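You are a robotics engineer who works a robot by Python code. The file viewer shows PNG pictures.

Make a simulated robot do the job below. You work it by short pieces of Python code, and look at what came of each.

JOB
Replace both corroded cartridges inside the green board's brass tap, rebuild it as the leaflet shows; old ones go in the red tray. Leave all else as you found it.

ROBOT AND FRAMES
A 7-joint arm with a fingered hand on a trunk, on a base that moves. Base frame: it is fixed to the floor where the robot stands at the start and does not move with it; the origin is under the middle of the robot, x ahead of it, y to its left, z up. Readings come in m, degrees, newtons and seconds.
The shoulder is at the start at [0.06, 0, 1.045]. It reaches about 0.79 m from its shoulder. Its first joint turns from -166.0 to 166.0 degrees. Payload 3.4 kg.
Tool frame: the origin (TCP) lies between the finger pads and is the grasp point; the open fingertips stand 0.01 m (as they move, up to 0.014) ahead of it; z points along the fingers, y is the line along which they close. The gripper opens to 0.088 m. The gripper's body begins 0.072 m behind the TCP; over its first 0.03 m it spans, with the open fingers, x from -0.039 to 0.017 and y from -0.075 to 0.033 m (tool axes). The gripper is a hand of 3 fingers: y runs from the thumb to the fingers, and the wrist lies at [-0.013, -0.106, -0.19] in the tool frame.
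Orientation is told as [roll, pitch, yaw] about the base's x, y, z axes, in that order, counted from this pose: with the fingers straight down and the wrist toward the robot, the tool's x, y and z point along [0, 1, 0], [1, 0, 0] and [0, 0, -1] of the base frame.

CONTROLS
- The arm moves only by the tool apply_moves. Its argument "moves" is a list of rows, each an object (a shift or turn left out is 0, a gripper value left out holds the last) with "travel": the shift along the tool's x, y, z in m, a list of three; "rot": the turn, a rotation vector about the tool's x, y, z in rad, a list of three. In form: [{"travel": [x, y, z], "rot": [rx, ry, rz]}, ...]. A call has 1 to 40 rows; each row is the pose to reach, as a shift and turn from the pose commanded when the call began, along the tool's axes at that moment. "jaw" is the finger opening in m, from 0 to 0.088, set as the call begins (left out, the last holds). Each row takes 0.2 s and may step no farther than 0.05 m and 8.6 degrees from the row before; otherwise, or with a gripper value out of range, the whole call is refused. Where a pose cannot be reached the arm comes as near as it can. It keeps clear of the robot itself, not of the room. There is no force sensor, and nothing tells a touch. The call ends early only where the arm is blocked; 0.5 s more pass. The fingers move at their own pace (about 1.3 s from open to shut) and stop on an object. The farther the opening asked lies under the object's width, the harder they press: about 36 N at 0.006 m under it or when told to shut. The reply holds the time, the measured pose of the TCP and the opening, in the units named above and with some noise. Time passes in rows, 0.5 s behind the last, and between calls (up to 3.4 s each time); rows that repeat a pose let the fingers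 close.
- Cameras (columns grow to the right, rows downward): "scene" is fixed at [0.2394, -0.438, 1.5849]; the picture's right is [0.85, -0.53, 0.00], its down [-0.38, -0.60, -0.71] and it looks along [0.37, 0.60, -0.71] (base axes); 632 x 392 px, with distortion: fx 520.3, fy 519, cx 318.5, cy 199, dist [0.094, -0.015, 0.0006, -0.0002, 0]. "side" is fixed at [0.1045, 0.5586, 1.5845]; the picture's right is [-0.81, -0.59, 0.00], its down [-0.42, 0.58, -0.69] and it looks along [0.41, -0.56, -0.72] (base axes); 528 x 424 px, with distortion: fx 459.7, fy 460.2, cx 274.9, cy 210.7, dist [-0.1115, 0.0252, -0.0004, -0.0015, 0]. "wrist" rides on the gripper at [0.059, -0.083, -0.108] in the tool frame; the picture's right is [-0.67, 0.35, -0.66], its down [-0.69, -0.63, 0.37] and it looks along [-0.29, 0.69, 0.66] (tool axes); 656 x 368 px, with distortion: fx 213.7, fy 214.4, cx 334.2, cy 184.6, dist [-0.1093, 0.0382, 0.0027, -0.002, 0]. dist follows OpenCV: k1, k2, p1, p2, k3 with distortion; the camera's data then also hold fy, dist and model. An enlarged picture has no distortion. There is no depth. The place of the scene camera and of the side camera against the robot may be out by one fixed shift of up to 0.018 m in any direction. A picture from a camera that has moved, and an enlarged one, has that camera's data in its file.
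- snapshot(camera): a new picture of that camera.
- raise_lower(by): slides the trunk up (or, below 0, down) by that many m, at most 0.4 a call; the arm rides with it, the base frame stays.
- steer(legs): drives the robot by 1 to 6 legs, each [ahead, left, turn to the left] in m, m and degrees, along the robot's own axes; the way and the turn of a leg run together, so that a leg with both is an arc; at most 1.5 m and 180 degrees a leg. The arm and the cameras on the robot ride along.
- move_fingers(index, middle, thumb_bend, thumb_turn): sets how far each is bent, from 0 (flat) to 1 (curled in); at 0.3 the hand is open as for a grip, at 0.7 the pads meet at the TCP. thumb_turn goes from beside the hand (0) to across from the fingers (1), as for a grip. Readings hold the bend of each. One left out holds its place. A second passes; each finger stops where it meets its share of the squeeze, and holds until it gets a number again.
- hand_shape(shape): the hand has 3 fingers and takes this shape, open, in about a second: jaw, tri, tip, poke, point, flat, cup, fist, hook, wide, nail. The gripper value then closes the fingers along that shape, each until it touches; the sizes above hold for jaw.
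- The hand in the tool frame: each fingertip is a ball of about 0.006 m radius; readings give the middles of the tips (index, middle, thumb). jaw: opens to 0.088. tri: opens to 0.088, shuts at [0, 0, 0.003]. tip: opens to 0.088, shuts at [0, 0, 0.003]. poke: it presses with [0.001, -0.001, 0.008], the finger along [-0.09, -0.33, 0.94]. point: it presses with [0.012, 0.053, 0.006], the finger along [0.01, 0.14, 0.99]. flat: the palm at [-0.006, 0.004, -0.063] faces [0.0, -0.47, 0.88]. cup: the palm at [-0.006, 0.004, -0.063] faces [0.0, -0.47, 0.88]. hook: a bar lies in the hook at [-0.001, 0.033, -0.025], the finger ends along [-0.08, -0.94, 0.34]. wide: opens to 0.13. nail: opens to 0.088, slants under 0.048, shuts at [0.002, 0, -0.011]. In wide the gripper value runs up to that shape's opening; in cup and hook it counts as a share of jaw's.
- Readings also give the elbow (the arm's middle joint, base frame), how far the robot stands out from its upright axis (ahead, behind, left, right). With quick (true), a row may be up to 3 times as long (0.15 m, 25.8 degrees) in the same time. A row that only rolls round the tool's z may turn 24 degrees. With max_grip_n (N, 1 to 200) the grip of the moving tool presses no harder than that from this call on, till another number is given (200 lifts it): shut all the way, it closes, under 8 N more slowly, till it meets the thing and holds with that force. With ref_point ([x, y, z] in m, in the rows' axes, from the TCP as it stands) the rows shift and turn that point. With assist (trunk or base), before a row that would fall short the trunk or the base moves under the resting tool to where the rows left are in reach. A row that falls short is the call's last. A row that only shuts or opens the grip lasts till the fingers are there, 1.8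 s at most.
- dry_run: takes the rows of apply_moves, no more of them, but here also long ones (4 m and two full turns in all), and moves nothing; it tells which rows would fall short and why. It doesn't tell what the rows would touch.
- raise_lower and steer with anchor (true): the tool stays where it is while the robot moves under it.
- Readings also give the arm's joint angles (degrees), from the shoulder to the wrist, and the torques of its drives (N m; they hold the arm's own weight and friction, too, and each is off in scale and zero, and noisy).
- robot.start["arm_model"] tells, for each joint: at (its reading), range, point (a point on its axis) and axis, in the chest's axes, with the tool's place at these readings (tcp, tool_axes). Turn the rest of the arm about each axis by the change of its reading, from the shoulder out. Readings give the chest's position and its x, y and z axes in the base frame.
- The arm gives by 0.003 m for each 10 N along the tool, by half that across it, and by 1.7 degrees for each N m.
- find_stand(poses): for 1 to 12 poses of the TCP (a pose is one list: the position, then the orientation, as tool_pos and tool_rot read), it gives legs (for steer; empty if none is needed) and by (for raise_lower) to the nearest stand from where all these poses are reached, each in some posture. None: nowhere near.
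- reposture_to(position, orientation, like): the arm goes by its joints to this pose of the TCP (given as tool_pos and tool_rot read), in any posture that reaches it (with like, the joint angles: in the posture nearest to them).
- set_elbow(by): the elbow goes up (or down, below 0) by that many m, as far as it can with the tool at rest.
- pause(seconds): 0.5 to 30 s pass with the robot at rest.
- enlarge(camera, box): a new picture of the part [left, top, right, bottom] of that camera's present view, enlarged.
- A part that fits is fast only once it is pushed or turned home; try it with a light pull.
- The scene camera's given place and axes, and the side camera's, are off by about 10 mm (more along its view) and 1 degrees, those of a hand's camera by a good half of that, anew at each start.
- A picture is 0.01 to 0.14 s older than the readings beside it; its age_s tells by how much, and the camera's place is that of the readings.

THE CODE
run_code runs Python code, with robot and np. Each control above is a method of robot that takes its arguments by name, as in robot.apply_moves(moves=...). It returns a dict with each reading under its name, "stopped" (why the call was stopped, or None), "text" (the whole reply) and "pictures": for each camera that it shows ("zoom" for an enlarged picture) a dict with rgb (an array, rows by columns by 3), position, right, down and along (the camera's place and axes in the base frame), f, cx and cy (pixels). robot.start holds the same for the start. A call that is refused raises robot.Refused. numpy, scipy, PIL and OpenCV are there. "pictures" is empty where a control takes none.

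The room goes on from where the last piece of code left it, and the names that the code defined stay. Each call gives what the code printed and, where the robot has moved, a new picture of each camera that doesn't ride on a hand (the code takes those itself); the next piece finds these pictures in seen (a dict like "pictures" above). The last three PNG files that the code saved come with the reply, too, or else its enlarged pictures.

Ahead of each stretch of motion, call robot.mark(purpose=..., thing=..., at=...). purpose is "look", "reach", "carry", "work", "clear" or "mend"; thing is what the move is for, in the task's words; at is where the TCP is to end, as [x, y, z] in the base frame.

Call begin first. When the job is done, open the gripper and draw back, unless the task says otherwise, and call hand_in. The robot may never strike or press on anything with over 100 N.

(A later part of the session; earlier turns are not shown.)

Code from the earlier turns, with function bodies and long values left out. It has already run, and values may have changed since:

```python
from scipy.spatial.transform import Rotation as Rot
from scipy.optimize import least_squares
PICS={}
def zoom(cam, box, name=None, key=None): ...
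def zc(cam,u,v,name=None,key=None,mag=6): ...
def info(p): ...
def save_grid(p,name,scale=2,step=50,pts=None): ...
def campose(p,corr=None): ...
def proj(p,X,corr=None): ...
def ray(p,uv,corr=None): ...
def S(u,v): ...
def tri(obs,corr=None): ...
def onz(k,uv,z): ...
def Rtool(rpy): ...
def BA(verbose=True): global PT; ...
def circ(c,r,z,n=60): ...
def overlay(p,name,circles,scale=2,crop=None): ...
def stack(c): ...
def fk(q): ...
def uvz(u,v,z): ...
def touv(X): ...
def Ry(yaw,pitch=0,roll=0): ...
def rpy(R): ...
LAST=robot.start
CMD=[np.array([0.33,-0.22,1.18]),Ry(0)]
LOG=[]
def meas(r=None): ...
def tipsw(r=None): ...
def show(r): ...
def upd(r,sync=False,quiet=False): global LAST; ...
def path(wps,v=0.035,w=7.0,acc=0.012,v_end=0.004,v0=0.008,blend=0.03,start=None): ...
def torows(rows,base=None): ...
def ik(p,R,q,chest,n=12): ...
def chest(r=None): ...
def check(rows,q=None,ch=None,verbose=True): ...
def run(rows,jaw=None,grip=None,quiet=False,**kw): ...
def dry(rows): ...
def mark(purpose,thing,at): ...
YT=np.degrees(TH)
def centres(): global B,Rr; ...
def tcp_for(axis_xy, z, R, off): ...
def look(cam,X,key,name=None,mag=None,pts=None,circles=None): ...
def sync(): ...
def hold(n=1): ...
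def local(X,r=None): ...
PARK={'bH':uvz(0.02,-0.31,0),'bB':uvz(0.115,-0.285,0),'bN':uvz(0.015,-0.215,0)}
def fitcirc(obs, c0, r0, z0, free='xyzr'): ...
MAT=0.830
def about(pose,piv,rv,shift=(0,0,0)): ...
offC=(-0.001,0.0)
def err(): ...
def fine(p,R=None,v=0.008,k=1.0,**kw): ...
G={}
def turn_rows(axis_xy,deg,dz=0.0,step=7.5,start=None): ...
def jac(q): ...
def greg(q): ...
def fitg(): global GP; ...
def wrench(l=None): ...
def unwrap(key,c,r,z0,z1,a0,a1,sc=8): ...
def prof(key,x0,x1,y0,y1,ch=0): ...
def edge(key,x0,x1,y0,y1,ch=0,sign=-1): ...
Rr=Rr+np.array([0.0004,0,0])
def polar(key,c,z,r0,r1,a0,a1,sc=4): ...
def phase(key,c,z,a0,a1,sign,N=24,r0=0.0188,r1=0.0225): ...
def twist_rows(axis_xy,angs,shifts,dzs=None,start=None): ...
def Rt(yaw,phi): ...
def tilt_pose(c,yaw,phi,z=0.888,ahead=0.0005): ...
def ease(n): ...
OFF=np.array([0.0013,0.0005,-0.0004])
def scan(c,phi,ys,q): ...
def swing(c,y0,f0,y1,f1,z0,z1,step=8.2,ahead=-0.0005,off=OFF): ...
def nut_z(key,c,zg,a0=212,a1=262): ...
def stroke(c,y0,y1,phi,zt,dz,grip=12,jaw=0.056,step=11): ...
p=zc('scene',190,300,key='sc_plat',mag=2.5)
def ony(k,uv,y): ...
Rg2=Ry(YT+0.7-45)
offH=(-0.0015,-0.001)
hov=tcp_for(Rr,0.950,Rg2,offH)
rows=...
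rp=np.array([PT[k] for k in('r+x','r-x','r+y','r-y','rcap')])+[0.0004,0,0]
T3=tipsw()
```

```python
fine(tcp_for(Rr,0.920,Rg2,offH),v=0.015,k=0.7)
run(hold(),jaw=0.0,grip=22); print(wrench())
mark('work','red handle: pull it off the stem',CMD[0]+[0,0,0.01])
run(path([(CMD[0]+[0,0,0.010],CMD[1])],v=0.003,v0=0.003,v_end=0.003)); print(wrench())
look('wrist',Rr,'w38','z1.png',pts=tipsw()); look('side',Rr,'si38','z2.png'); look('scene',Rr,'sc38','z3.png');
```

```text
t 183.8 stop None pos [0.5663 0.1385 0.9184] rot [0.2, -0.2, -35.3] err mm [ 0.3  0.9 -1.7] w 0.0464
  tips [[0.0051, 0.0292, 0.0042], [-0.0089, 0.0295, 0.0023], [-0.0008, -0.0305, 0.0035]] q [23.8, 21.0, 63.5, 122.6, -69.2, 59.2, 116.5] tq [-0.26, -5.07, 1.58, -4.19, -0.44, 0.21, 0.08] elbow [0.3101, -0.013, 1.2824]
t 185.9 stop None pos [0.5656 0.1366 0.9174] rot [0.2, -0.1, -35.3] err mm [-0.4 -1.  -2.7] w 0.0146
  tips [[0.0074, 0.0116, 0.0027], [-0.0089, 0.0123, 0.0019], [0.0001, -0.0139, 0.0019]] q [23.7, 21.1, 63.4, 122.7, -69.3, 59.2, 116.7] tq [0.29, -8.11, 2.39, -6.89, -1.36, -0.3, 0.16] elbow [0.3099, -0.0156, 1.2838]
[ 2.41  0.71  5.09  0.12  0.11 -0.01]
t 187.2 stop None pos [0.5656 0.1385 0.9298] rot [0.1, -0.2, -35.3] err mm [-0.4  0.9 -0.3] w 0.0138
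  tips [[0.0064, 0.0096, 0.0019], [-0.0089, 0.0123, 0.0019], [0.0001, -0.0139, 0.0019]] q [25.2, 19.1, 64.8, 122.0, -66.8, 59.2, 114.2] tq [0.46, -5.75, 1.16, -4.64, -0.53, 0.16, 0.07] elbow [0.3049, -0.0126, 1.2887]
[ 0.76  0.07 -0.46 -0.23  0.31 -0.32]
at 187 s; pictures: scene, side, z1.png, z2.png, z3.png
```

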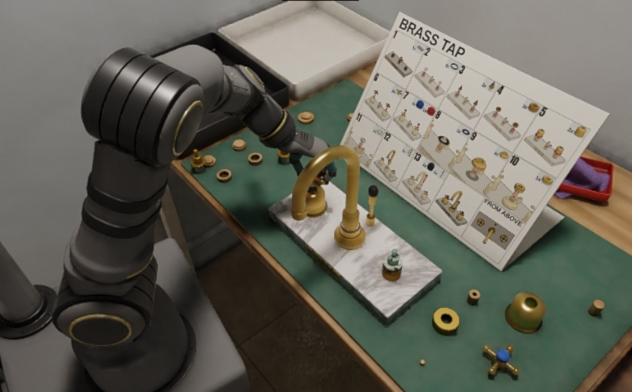

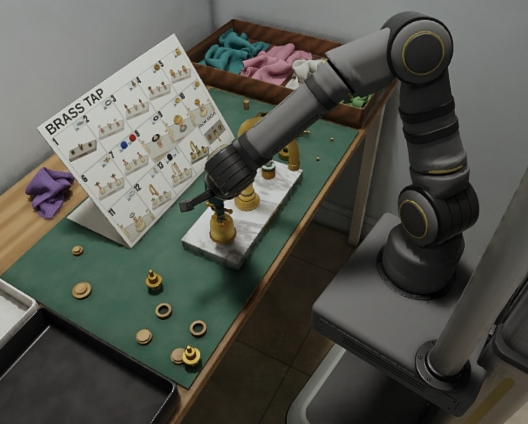

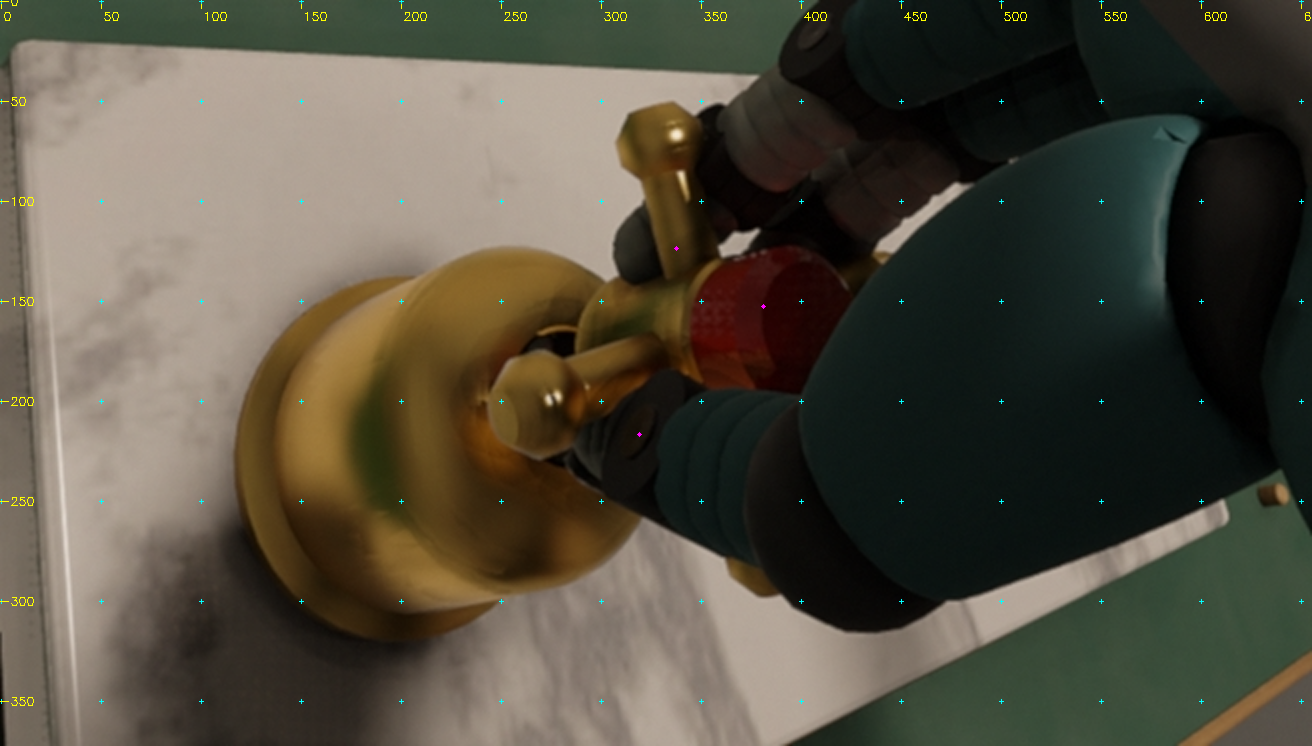

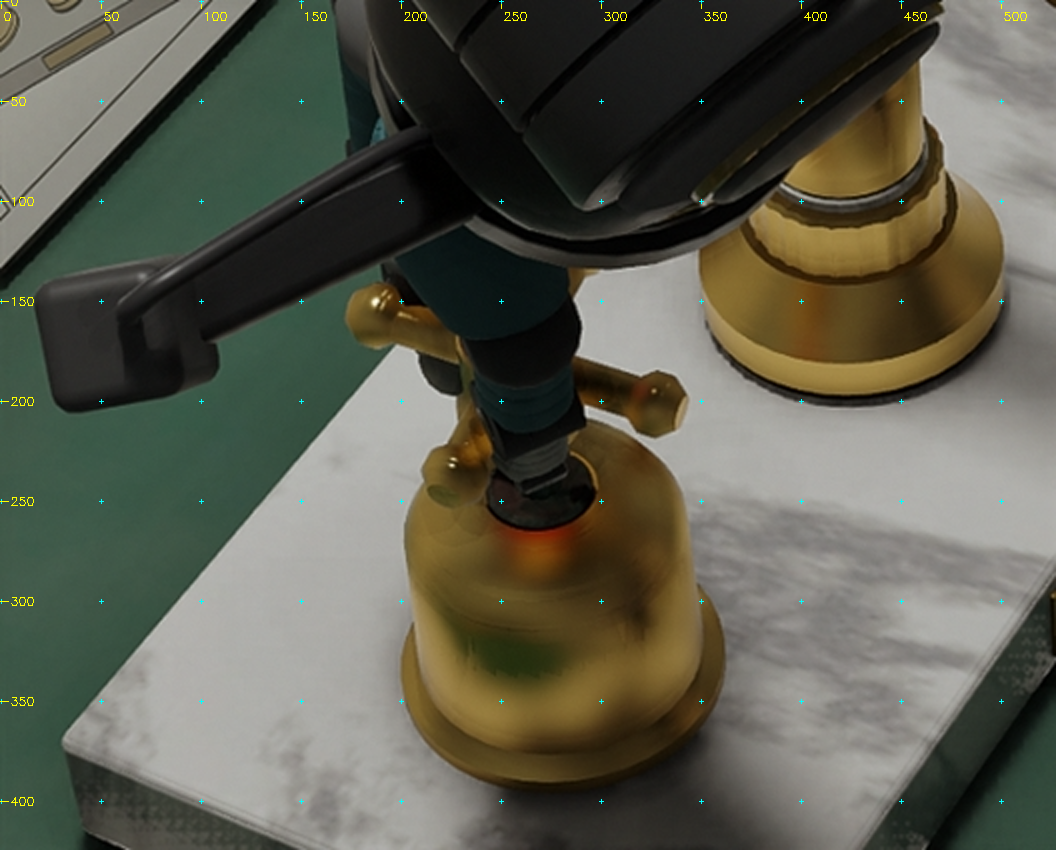

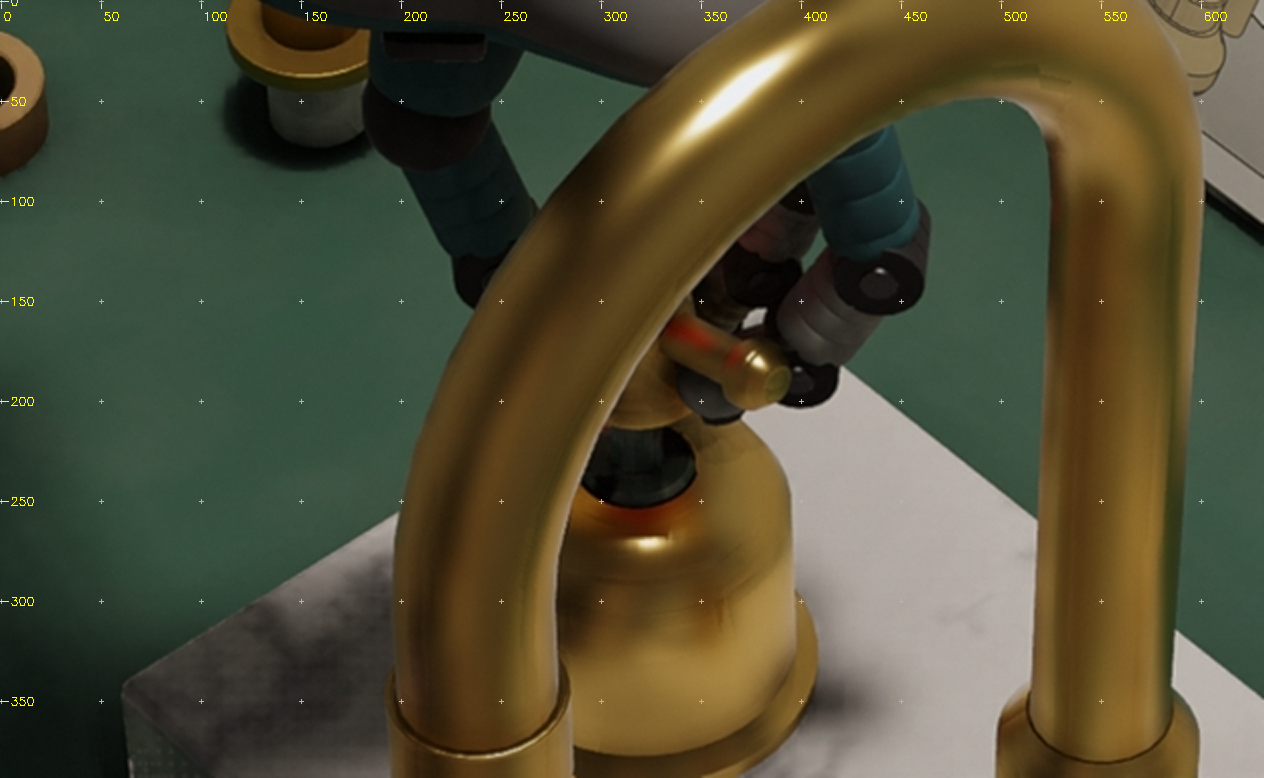

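```python
PARK.update({'rH':uvz(-0.062,0.222,0),'rB':uvz(0.113,0.188,0),'rN':uvz(0.02,0.205,0)})
ph=tcp_for(PARK['rH'],0.857,Rg2,offH)
mark('carry','red handle with its cap',ph-[0,0,0.014])
r1=path([(CMD[0]+[0,0,0.012],CMD[1])],v=0.006,v0=0.004,v_end=0.006)
rows=r1+path([(CMD[0]+[0,0,0.04],CMD[1]),(ph+[0,0,0.085],Rg2),(ph,Rg2)],v=0.03,start=r1[-1]); check(rows); run(rows)
p,R=meas()
look('wrist',p,'w39','z1.png',pts=tipsw());look('side',p,'si39','z2.png',pts=tipsw());look('scene',p,'sc39','z3.png',pts=tipsw());
```

```text
rows 13 clear {'spout': (0.048, 0, 3), 'leaf': (0.157, 0, 1), 'knob': (0.05, 0, 1)} ikerr 0.0001 q [ -7.  38.  56. 119. -74.  74. 142.] elbow [0.3687 0.0526 1.2393]
t 190.9 stop None pos [0.4842 0.2457 0.8568] rot [0.1, -0.2, -35.3] err mm [-1.1 -0.2 -0.2] w 0.0135
  tips [[0.0053, 0.0073, 0.0016], [-0.0105, 0.0136, 0.0025], [-0.0015, -0.0128, 0.0014]] q [-7.8, 37.0, 55.5, 118.9, -74.1, 72.9, 141.4] tq [0.65, -8.64, 3.0, -3.22, -0.32, 0.24, 0.0] elbow [0.3631, 0.0535, 1.2402]
at 191 s; pictures: scene, side, z1.png, z2.png, z3.png
```

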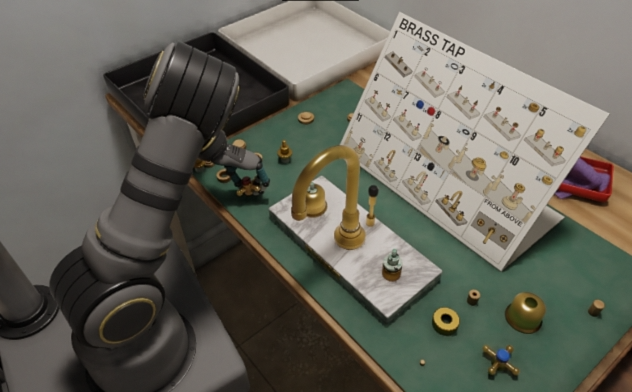

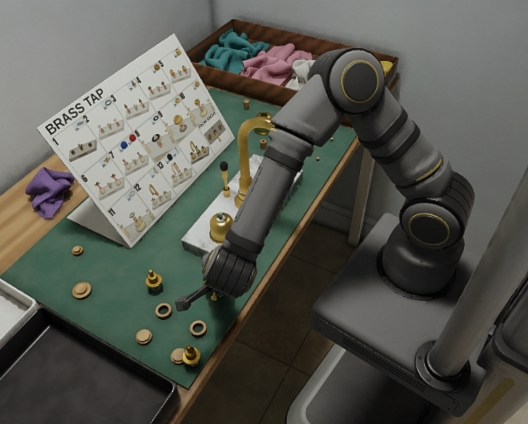

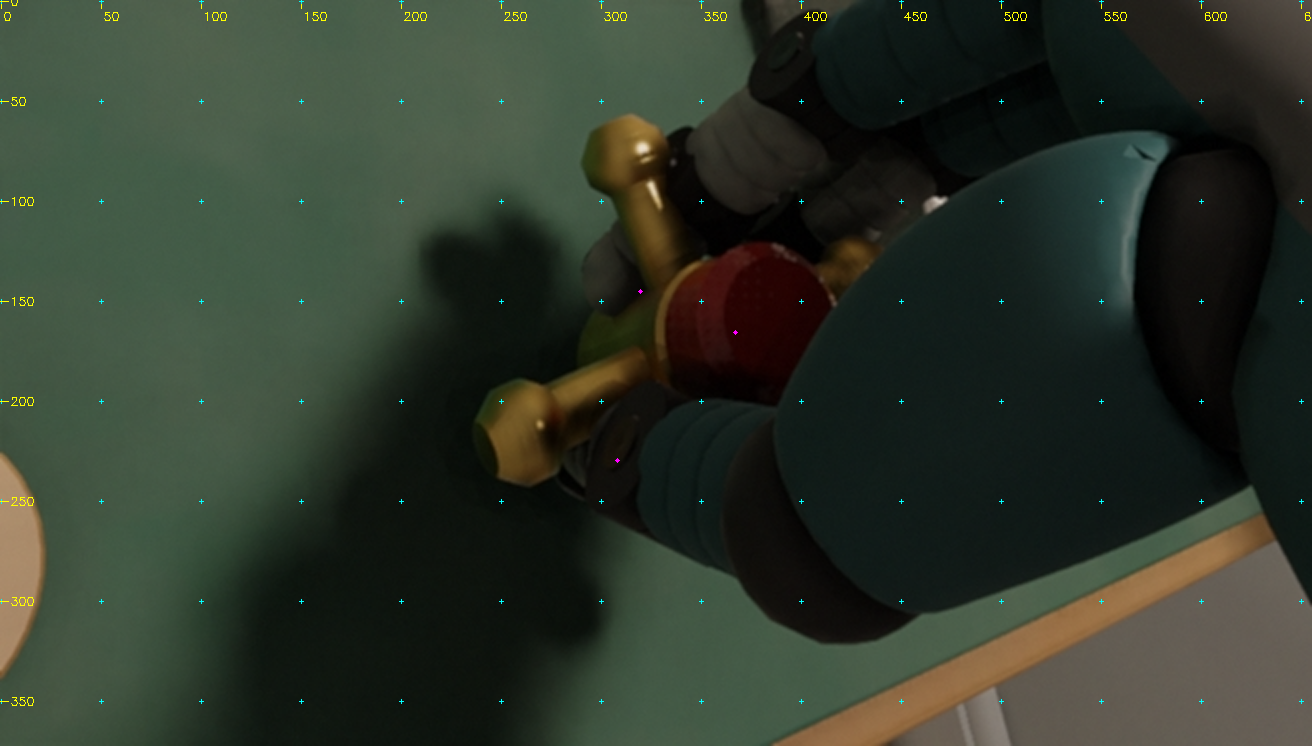

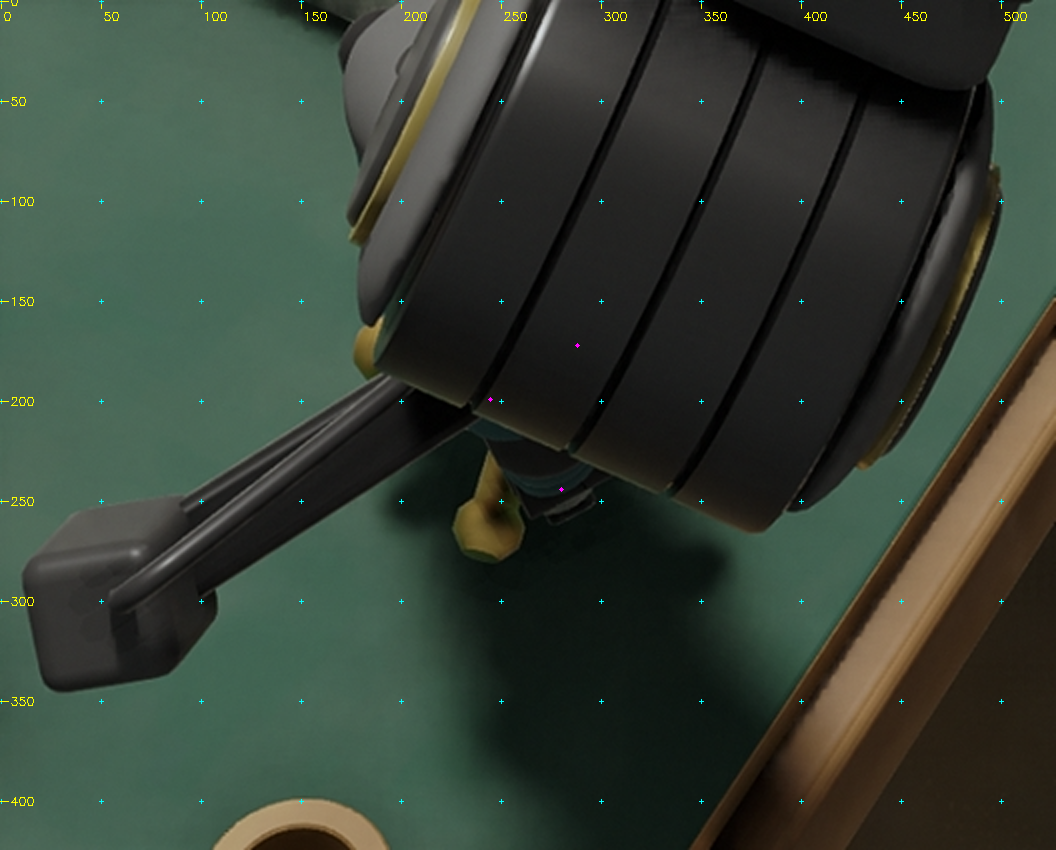

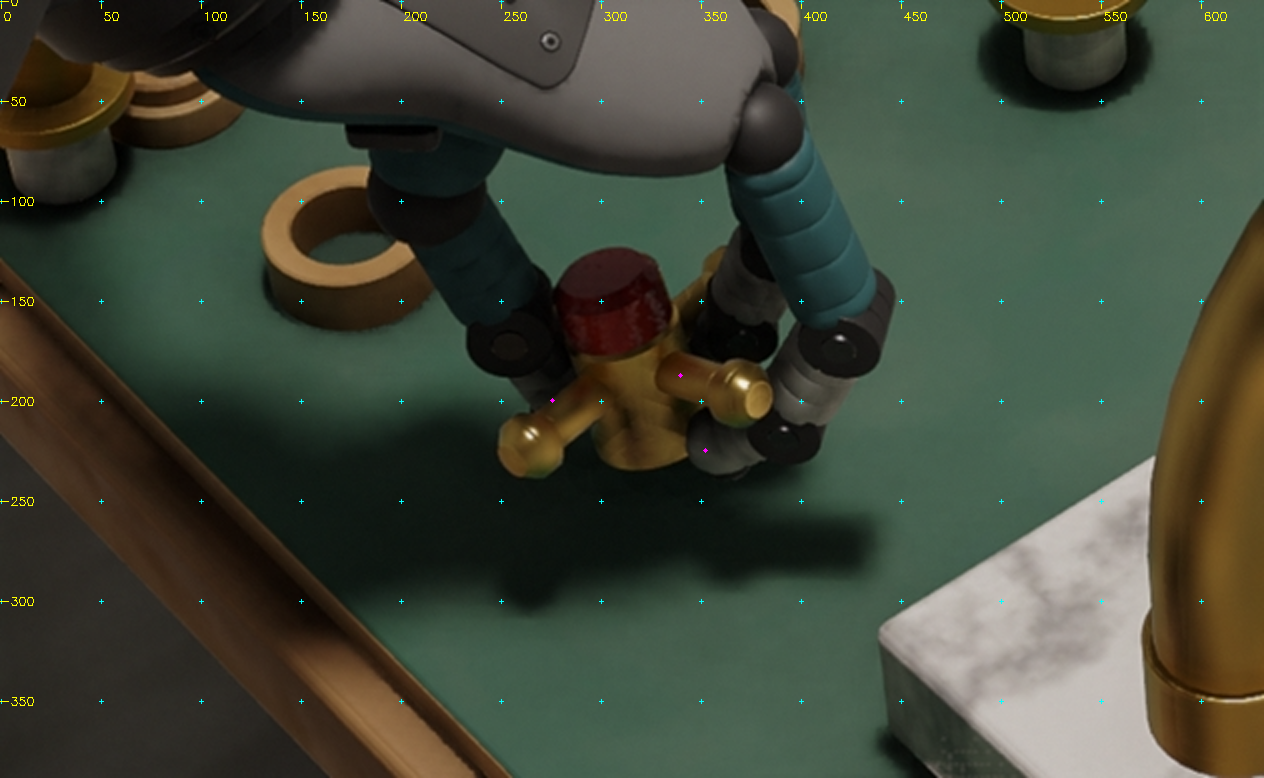

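```python
HM={'+x':[0.0247,0,0],'-x':[-0.0247,0,0],'+y':[0,0.0247,0],'-y':[0,-0.0247,0],'cap':[0,0,0.0174]}
def fit_handle(obs,X0,yaw0=9.0,flat=None):
    def pose(x):
        if flat is None: return x[:3],Rot.from_rotvec(np.r_[x[3:5],0]).as_matrix()@Rot.from_euler('z',x[5]).as_matrix()
        return np.r_[x[:2],flat],Rot.from_euler('z',x[5]).as_matrix()
    def res(x):
        t,R=pose(x); out=[]
        for k,n,uv in obs:
            p=PICS[k]; X=t+R@np.array(HM[n]); d=np.linalg.norm(X-p['position'])
            out+=list((proj(p,X)-S(*uv))*d/p['f']*1000*(0.5 if p['cam']=='wrist' else 1))
        return np.r_[out,1e-3*(x[2]-X0[2]),1e-3*x[3:5]]
    s=least_squares(res,np.r_[X0,0,0,np.radians(yaw0)],x_scale=[1e-3]*3+[0.03]*3); t,R=pose(s.x)
    print('centre',t,'tilt',np.degrees(s.x[3:5]),'yaw',np.degrees(s.x[5]),'rms',np.sqrt((s.fun**2).mean()),'bottom',t-0.0157*R[:,2]); return t,R,s.x
t,Rh,x=fit_handle([('w39','+x',(625,156)),('w39','+y',(524,432)),('w39','-y',(850,266)),('w39','cap',(785,318)),('sc39','-x',(531,445)),('sc39','-y',(741,393)),('sc39','cap',(607,277)),('si39','+y',(489,528))],meas()[0]+[0,0,0.004])
bot=t-0.0157*Rh[:,2]
tgt=about(CMD,bot-err(),-np.degrees(np.r_[x[3:5],0]),(0,0,MAT-bot[2]-0.0003))
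print(rpy(tgt[1]),tgt[0], tgt[0]+np.array(LAST['fingertips'])@tgt[1].T, tgt[0]+np.array([[0.005,0.03,0.003],[-0.009,0.03,0.003],[0,-0.03,0.003]])@tgt[1].T)
```

```text
centre [0.4848 0.2438 0.8648] tilt [-14.4778  -2.6974] yaw 22.67784469463176 rms 0.28680768782876553 bottom [0.4855 0.2399 0.8496]
[ 10.2793  10.6033 -34.8617] [0.4857 0.2439 0.8384] [[0.4946 0.2444 0.8364]
 [0.4904 0.2287 0.8316]
 [0.4744 0.2503 0.8391]] [[0.5127 0.2318 0.8308]
 [0.5045 0.2207 0.8284]
 [0.4614 0.2616 0.841 ]]
at 191 s; pictures: none, as the robot has not moved
```

```python
f=0.4; rem=np.radians(14.7*(1-f))
tgt=about(CMD,bot-err(),-f*np.degrees(np.r_[x[3:5],0]),(0,0,MAT-bot[2]+0.0095*np.sin(rem)+0.0002))
print(tgt[0]+np.array(LAST['fingertips'])@tgt[1].T, tgt[0]+np.array([[0.005,0.027,0.003],[-0.009,0.027,0.003],[0,-0.027,0.003]])@tgt[1].T)
run(path([tgt],v=0.008,v0=0.005,v_end=0.002)); print(wrench())
mark('clear','red handle with its cap',CMD[0]+[0,0,0.05])
run(hold(),jaw=0.046)
p,R=meas()
look('wrist',p,'w40','z1.png',pts=tipsw());look('scene',p,'sc40','z3.png',pts=tipsw());
```

```text
[[0.4945 0.2454 0.8379]
 [0.4903 0.2291 0.8354]
 [0.4742 0.2516 0.8391]] [[0.5102 0.2338 0.835 ]
 [0.502  0.2225 0.834 ]
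 [0.4635 0.2612 0.8387]]
t 192.1 stop None pos [0.4846 0.2432 0.8399] rot [4.1, 4.2, -35.3] err mm [-0.9 -2.   0.3] w 0.0137
  tips [[0.0053, 0.0073, 0.0016], [-0.0105, 0.0136, 0.0025], [-0.0012, -0.0126, 0.0009]] q [-3.3, 37.7, 56.5, 122.5, -77.6, 66.1, 145.3] tq [0.3, -7.76, 2.83, -3.16, -0.35, 0.26, 0.06] elbow [0.3711, 0.0393, 1.2396]
[-1.2  -0.05 -0.17 -0.25 -0.04 -0.25]
t 193.6 stop None pos [0.4848 0.2439 0.8429] rot [3.9, 4.1, -35.3] err mm [-0.7 -1.3  3.3] w 0.0471
  tips [[0.0049, 0.029, 0.0031], [-0.0093, 0.0316, 0.0036], [-0.0007, -0.0297, 0.0017]] q [-3.5, 37.7, 56.6, 122.3, -77.4, 66.3, 145.2] tq [0.38, -7.35, 2.24, -2.86, -0.2, 0.24, 0.02] elbow [0.3696, 0.04, 1.2405]
at 194 s; pictures: scene, side, z1.png, z3.png
```

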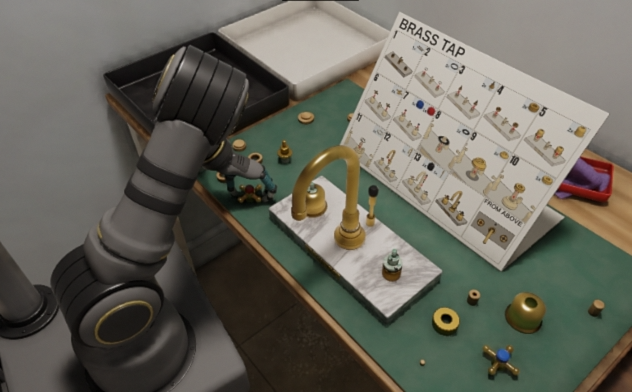

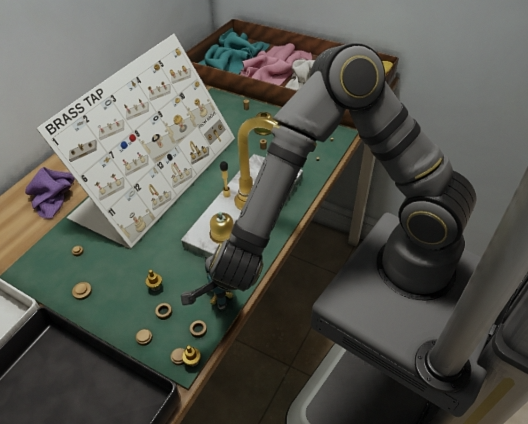

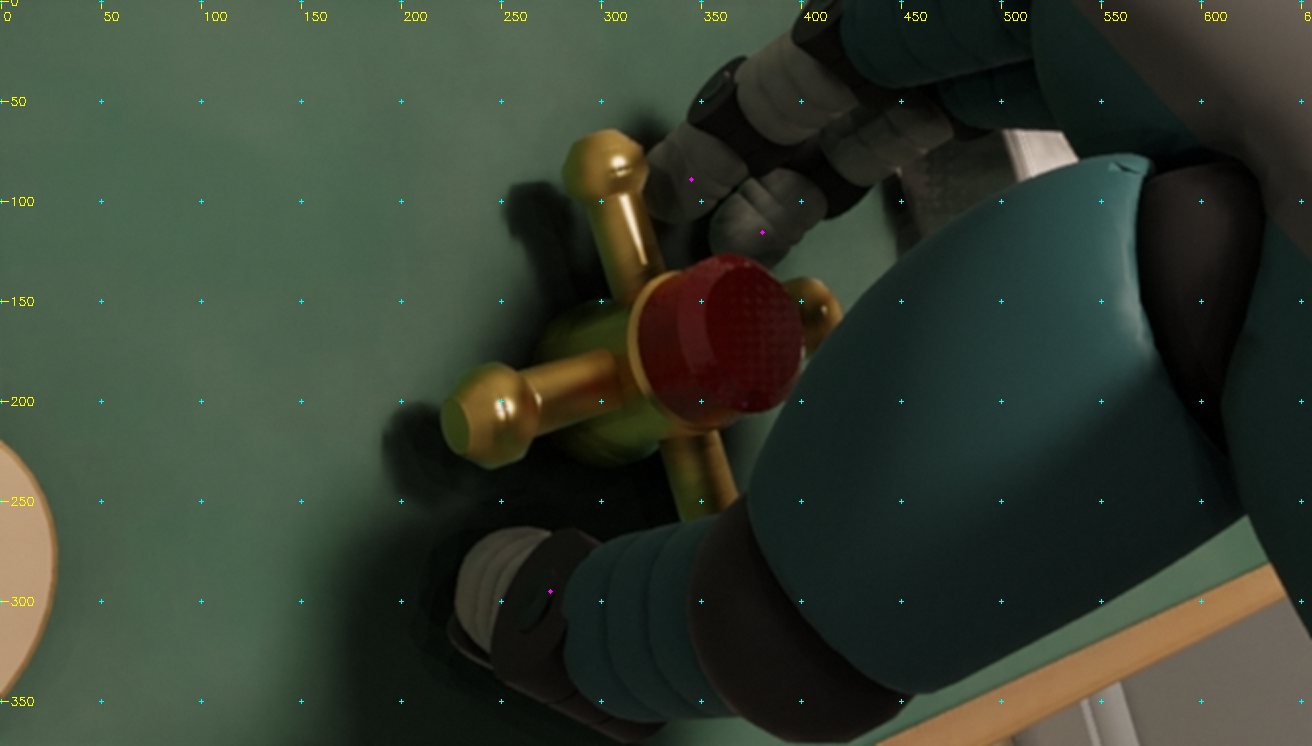

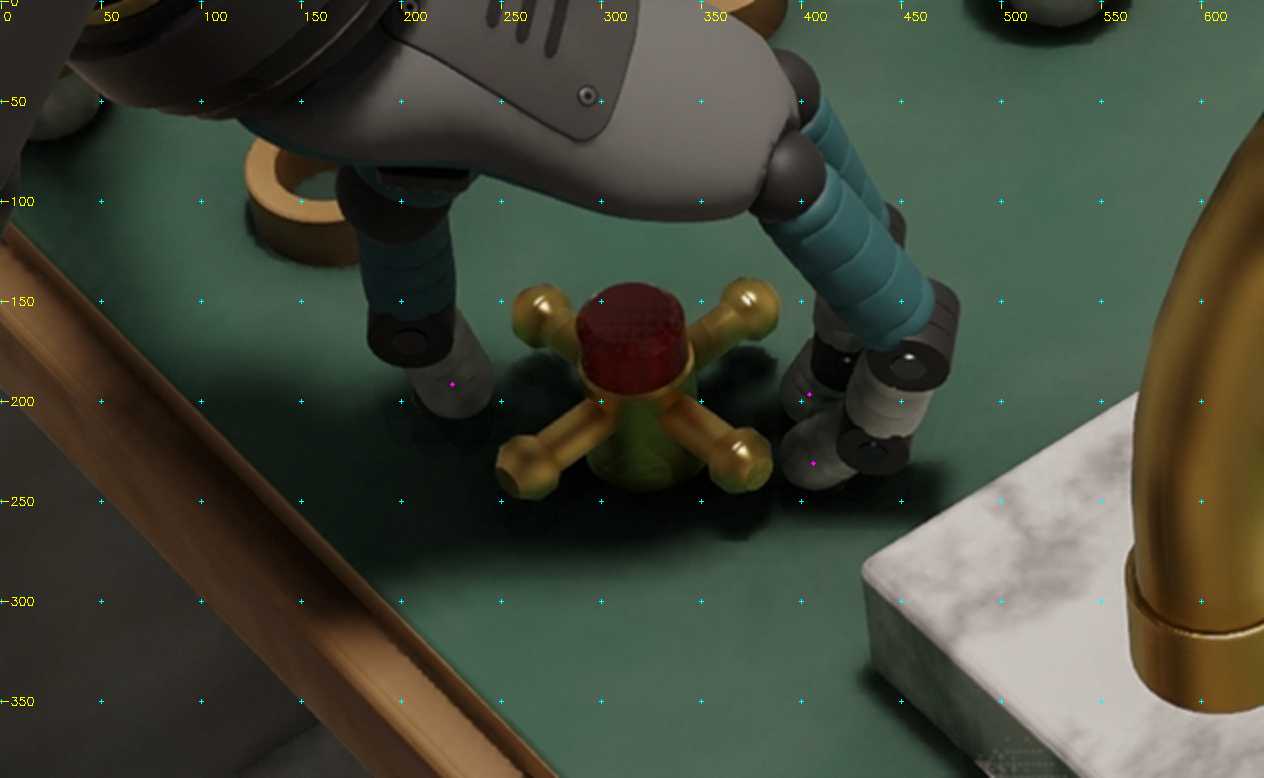

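```python
Rb=Ry(-35); OFFR=np.array([0.0,0.0,-0.0007])
gb=tcp_for(Rr,0.882,Rb,offC)
mark('reach','red side bell cover',gb)
rows=path([(CMD[0]+[0,0,0.065],CMD[1]),(gb+[-0.02,0.03,0.085],Rb),(gb+[0,0,0.07],Rb),(gb+[0,0,0.012]-OFFR,Rb)],v=0.03,blend=0.025); check(rows)
run(rows,jaw=0.066)
fine(gb,k=0.6)
run(hold(),jaw=0.0,grip=20); print(wrench(),local([Rr[0],Rr[1],0.856]))
G['rB']=dict(pos=meas()[0],axis=local([Rr[0],Rr[1],0.856]))
mark('work','red side bell cover: lift it off',CMD[0]+[0,0,0.008])
run(path([(CMD[0]+[0,0,0.008],CMD[1])],v=0.004,v0=0.003,v_end=0.004)); print(wrench())
look('wrist',Rr-[0,0,0.03],'w41','z1.png',pts=tipsw());look('side',Rr-[0,0,0.03],'si41','z2.png');
```

```text
rows 12 clear {'spout': (0.048, 8, 1), 'leaf': (0.138, 11, 1), 'knob': (0.05, 11, 1)} ikerr 0.0002 q [ 22.  26.  62. 124. -75.  60. 122.] elbow [ 0.3299 -0.0186  1.2723]
t 196.6 stop None pos [0.5652 0.1358 0.8935] rot [0.1, -0.3, -34.8] err mm [-0.2 -1.  -1.2] w 0.0663
  tips [[0.0051, 0.0391, 0.0027], [-0.0088, 0.0389, 0.003], [-0.0007, -0.04, 0.0031]] q [21.5, 25.1, 60.9, 124.3, -75.2, 59.0, 121.7] tq [-0.26, -5.92, 1.63, -4.08, -0.42, 0.27, 0.04] elbow [0.3245, -0.0149, 1.2784]
t 197.5 stop None pos [0.565  0.1368 0.8814] rot [0.0, -0.2, -34.9] err mm [-0.4 -0.6 -1.3] w 0.0663
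  tips [[0.0051, 0.0391, 0.0027], [-0.0088, 0.0389, 0.003], [-0.0007, -0.04, 0.0031]] q [19.3, 27.5, 58.7, 124.3, -77.8, 59.1, 124.1] tq [-0.2, -6.31, 1.93, -3.87, -0.41, 0.12, 0.09] elbow [0.3358, -0.0164, 1.2649]
t 199.2 stop None pos [0.5649 0.1369 0.8812] rot [0.0, -0.2, -34.9] err mm [-0.5 -0.5 -1.5] w 0.0397
  tips [[0.0052, 0.0245, 0.0033], [-0.0089, 0.0248, 0.0033], [0.0007, -0.0289, 0.003]] q [19.3, 27.5, 58.7, 124.3, -77.9, 59.1, 124.1] tq [-0.03, -6.5, 1.82, -3.7, -0.42, 0.25, 0.05] elbow [0.3358, -0.0164, 1.2649]
[ 0.24  1.47 -2.55 -0.64  0.06 -0.44] [-0.0008  0.0003  0.0252]
t 200.3 stop None pos [0.5649 0.1364 0.89  ] rot [0.0, -0.2, -34.9] err mm [-0.5 -1.  -0.7] w 0.0372
  tips [[0.0056, 0.0242, 0.0035], [-0.0097, 0.0254, 0.0026], [0.0006, -0.0292, 0.0034]] q [21.5, 26.7, 61.2, 124.1, -76.6, 59.8, 122.7] tq [-0.17, -7.5, 2.62, -4.51, -0.37, 0.39, 0.01] elbow [0.3307, -0.0205, 1.2699]
[-1.58  1.1   3.39 -0.41  0.37 -0.39]
at 200 s; pictures: scene, side, z1.png, z2.png
```

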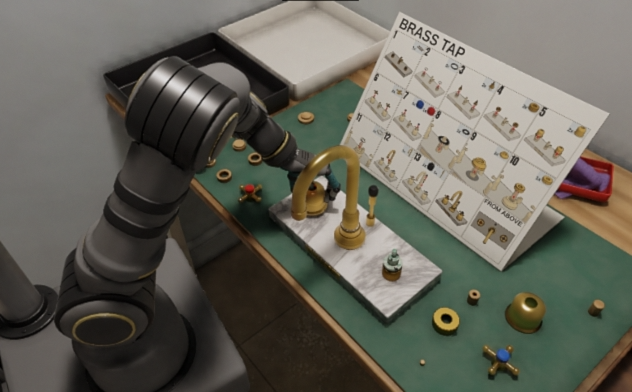

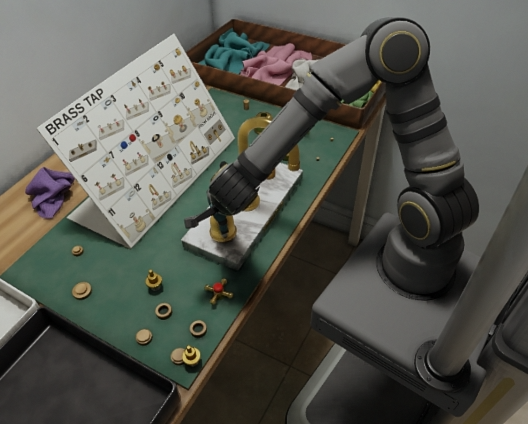

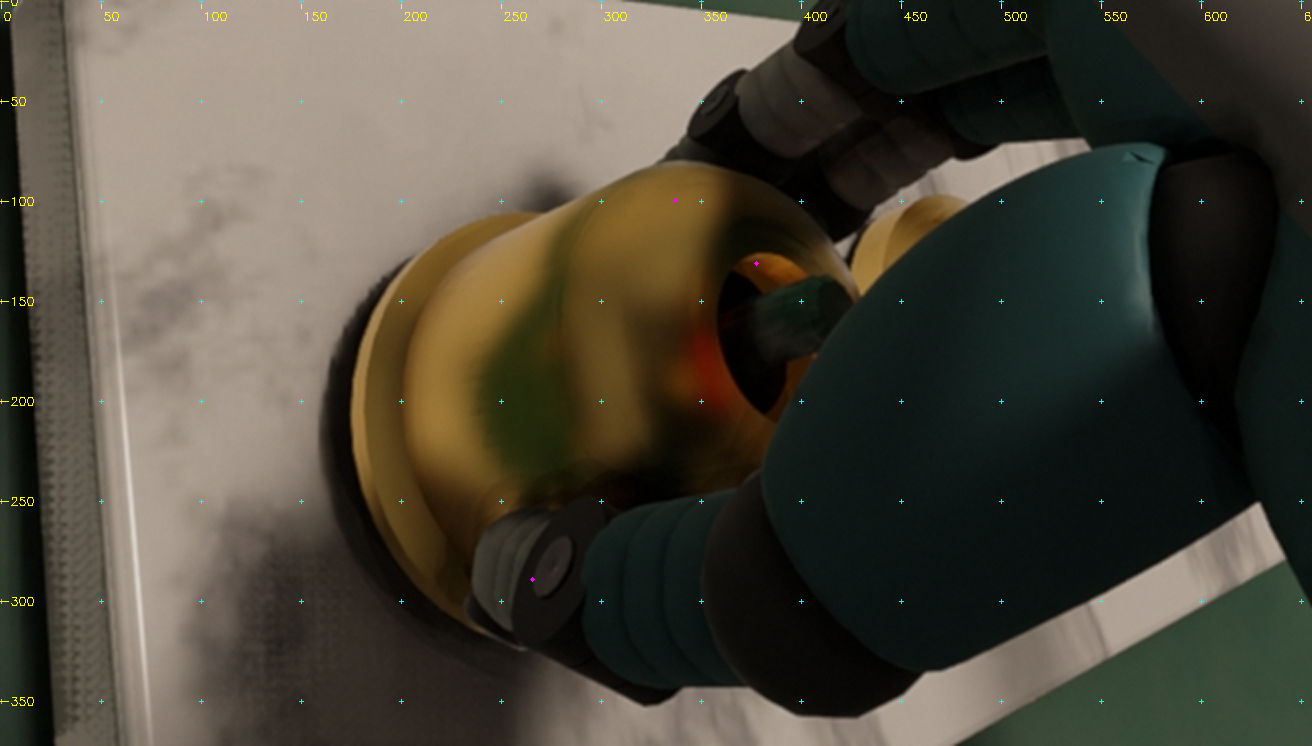

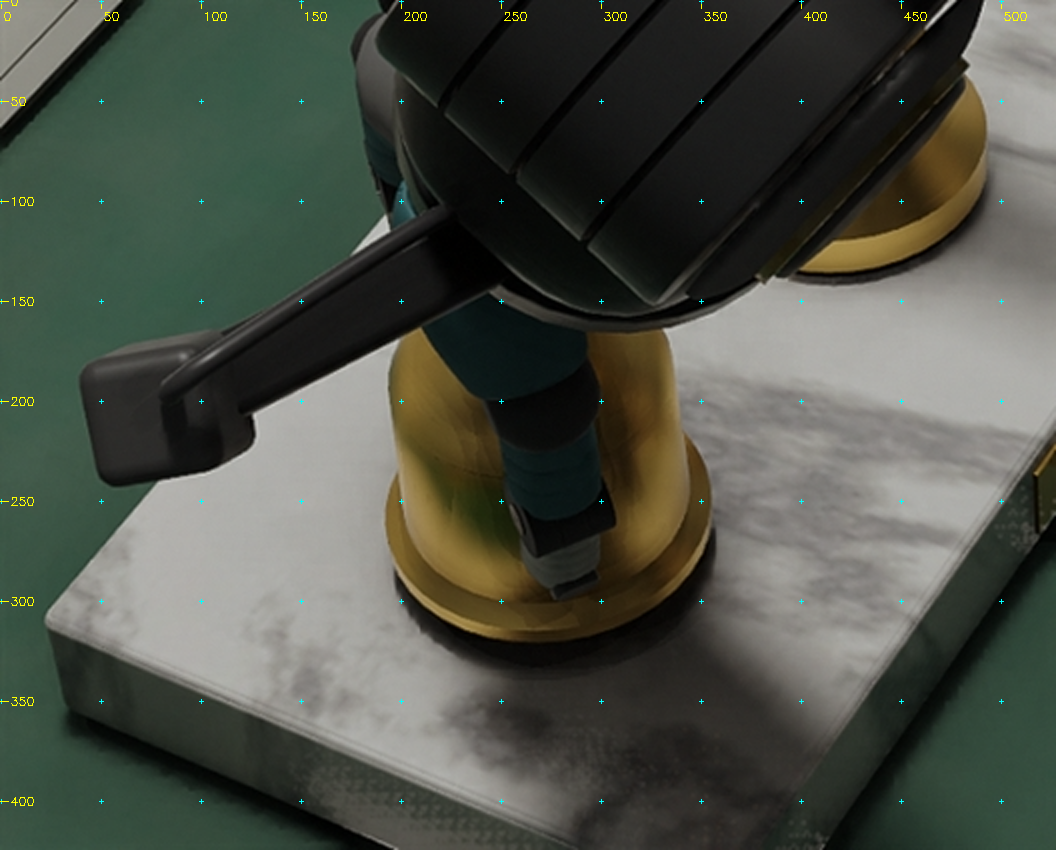

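```python
Rp=Ry(-50)
pb=tcp_for(PARK['rB'],MAT+0.0275,Rp,(-0.001,-0.001))
mark('carry','red side bell cover',pb)
up=CMD[0]+[0,0,0.058]
rows=path([(up,CMD[1]),(up+[0,0,0.025],CMD[1]),(pb+[0,0,0.10],Rp),(pb+[0,0,0.006],Rp)],v=0.03,acc=0.007,v0=0.008,blend=0.025); q,_,_=check(rows)
run(rows)
look('side',meas()[0],'si42','z1.png',circles=[circ(PARK['rB'],0.028,meas()[0][2]-0.0252)]);look('scene',meas()[0],'sc42','z2.png',circles=[circ(PARK['rB'],0.028,meas()[0][2]-0.0252)]);
look('side',Rr-[0,0,0.03],'si42r','z3.png',circles=[circ(Rr,0.0207,0.8935)]);
```

```text
rows 14 clear {'spout': (0.044, 13, 16), 'leaf': (0.032, 13, 1), 'knob': (0.05, 0, 1)} ikerr 0.0001 q [ -9.  58.  48.  75. -78.  82. 122.] elbow [0.4263 0.0641 1.1615]
t 203.6 stop None pos [0.6625 0.2383 0.863 ] rot [0.1, -0.2, -49.6] err mm [-0.7  0.9 -0.5] w 0.037
  tips [[0.0056, 0.0242, 0.0035], [-0.0097, 0.0254, 0.0026], [0.0006, -0.0292, 0.0034]] q [-9.7, 58.0, 47.2, 75.8, -78.3, 81.8, 122.0] tq [0.37, -14.06, 3.35, -4.01, -0.57, 0.21, 0.09] elbow [0.4205, 0.0656, 1.1658]
at 204 s; pictures: scene, side, z1.png, z2.png, z3.png
```

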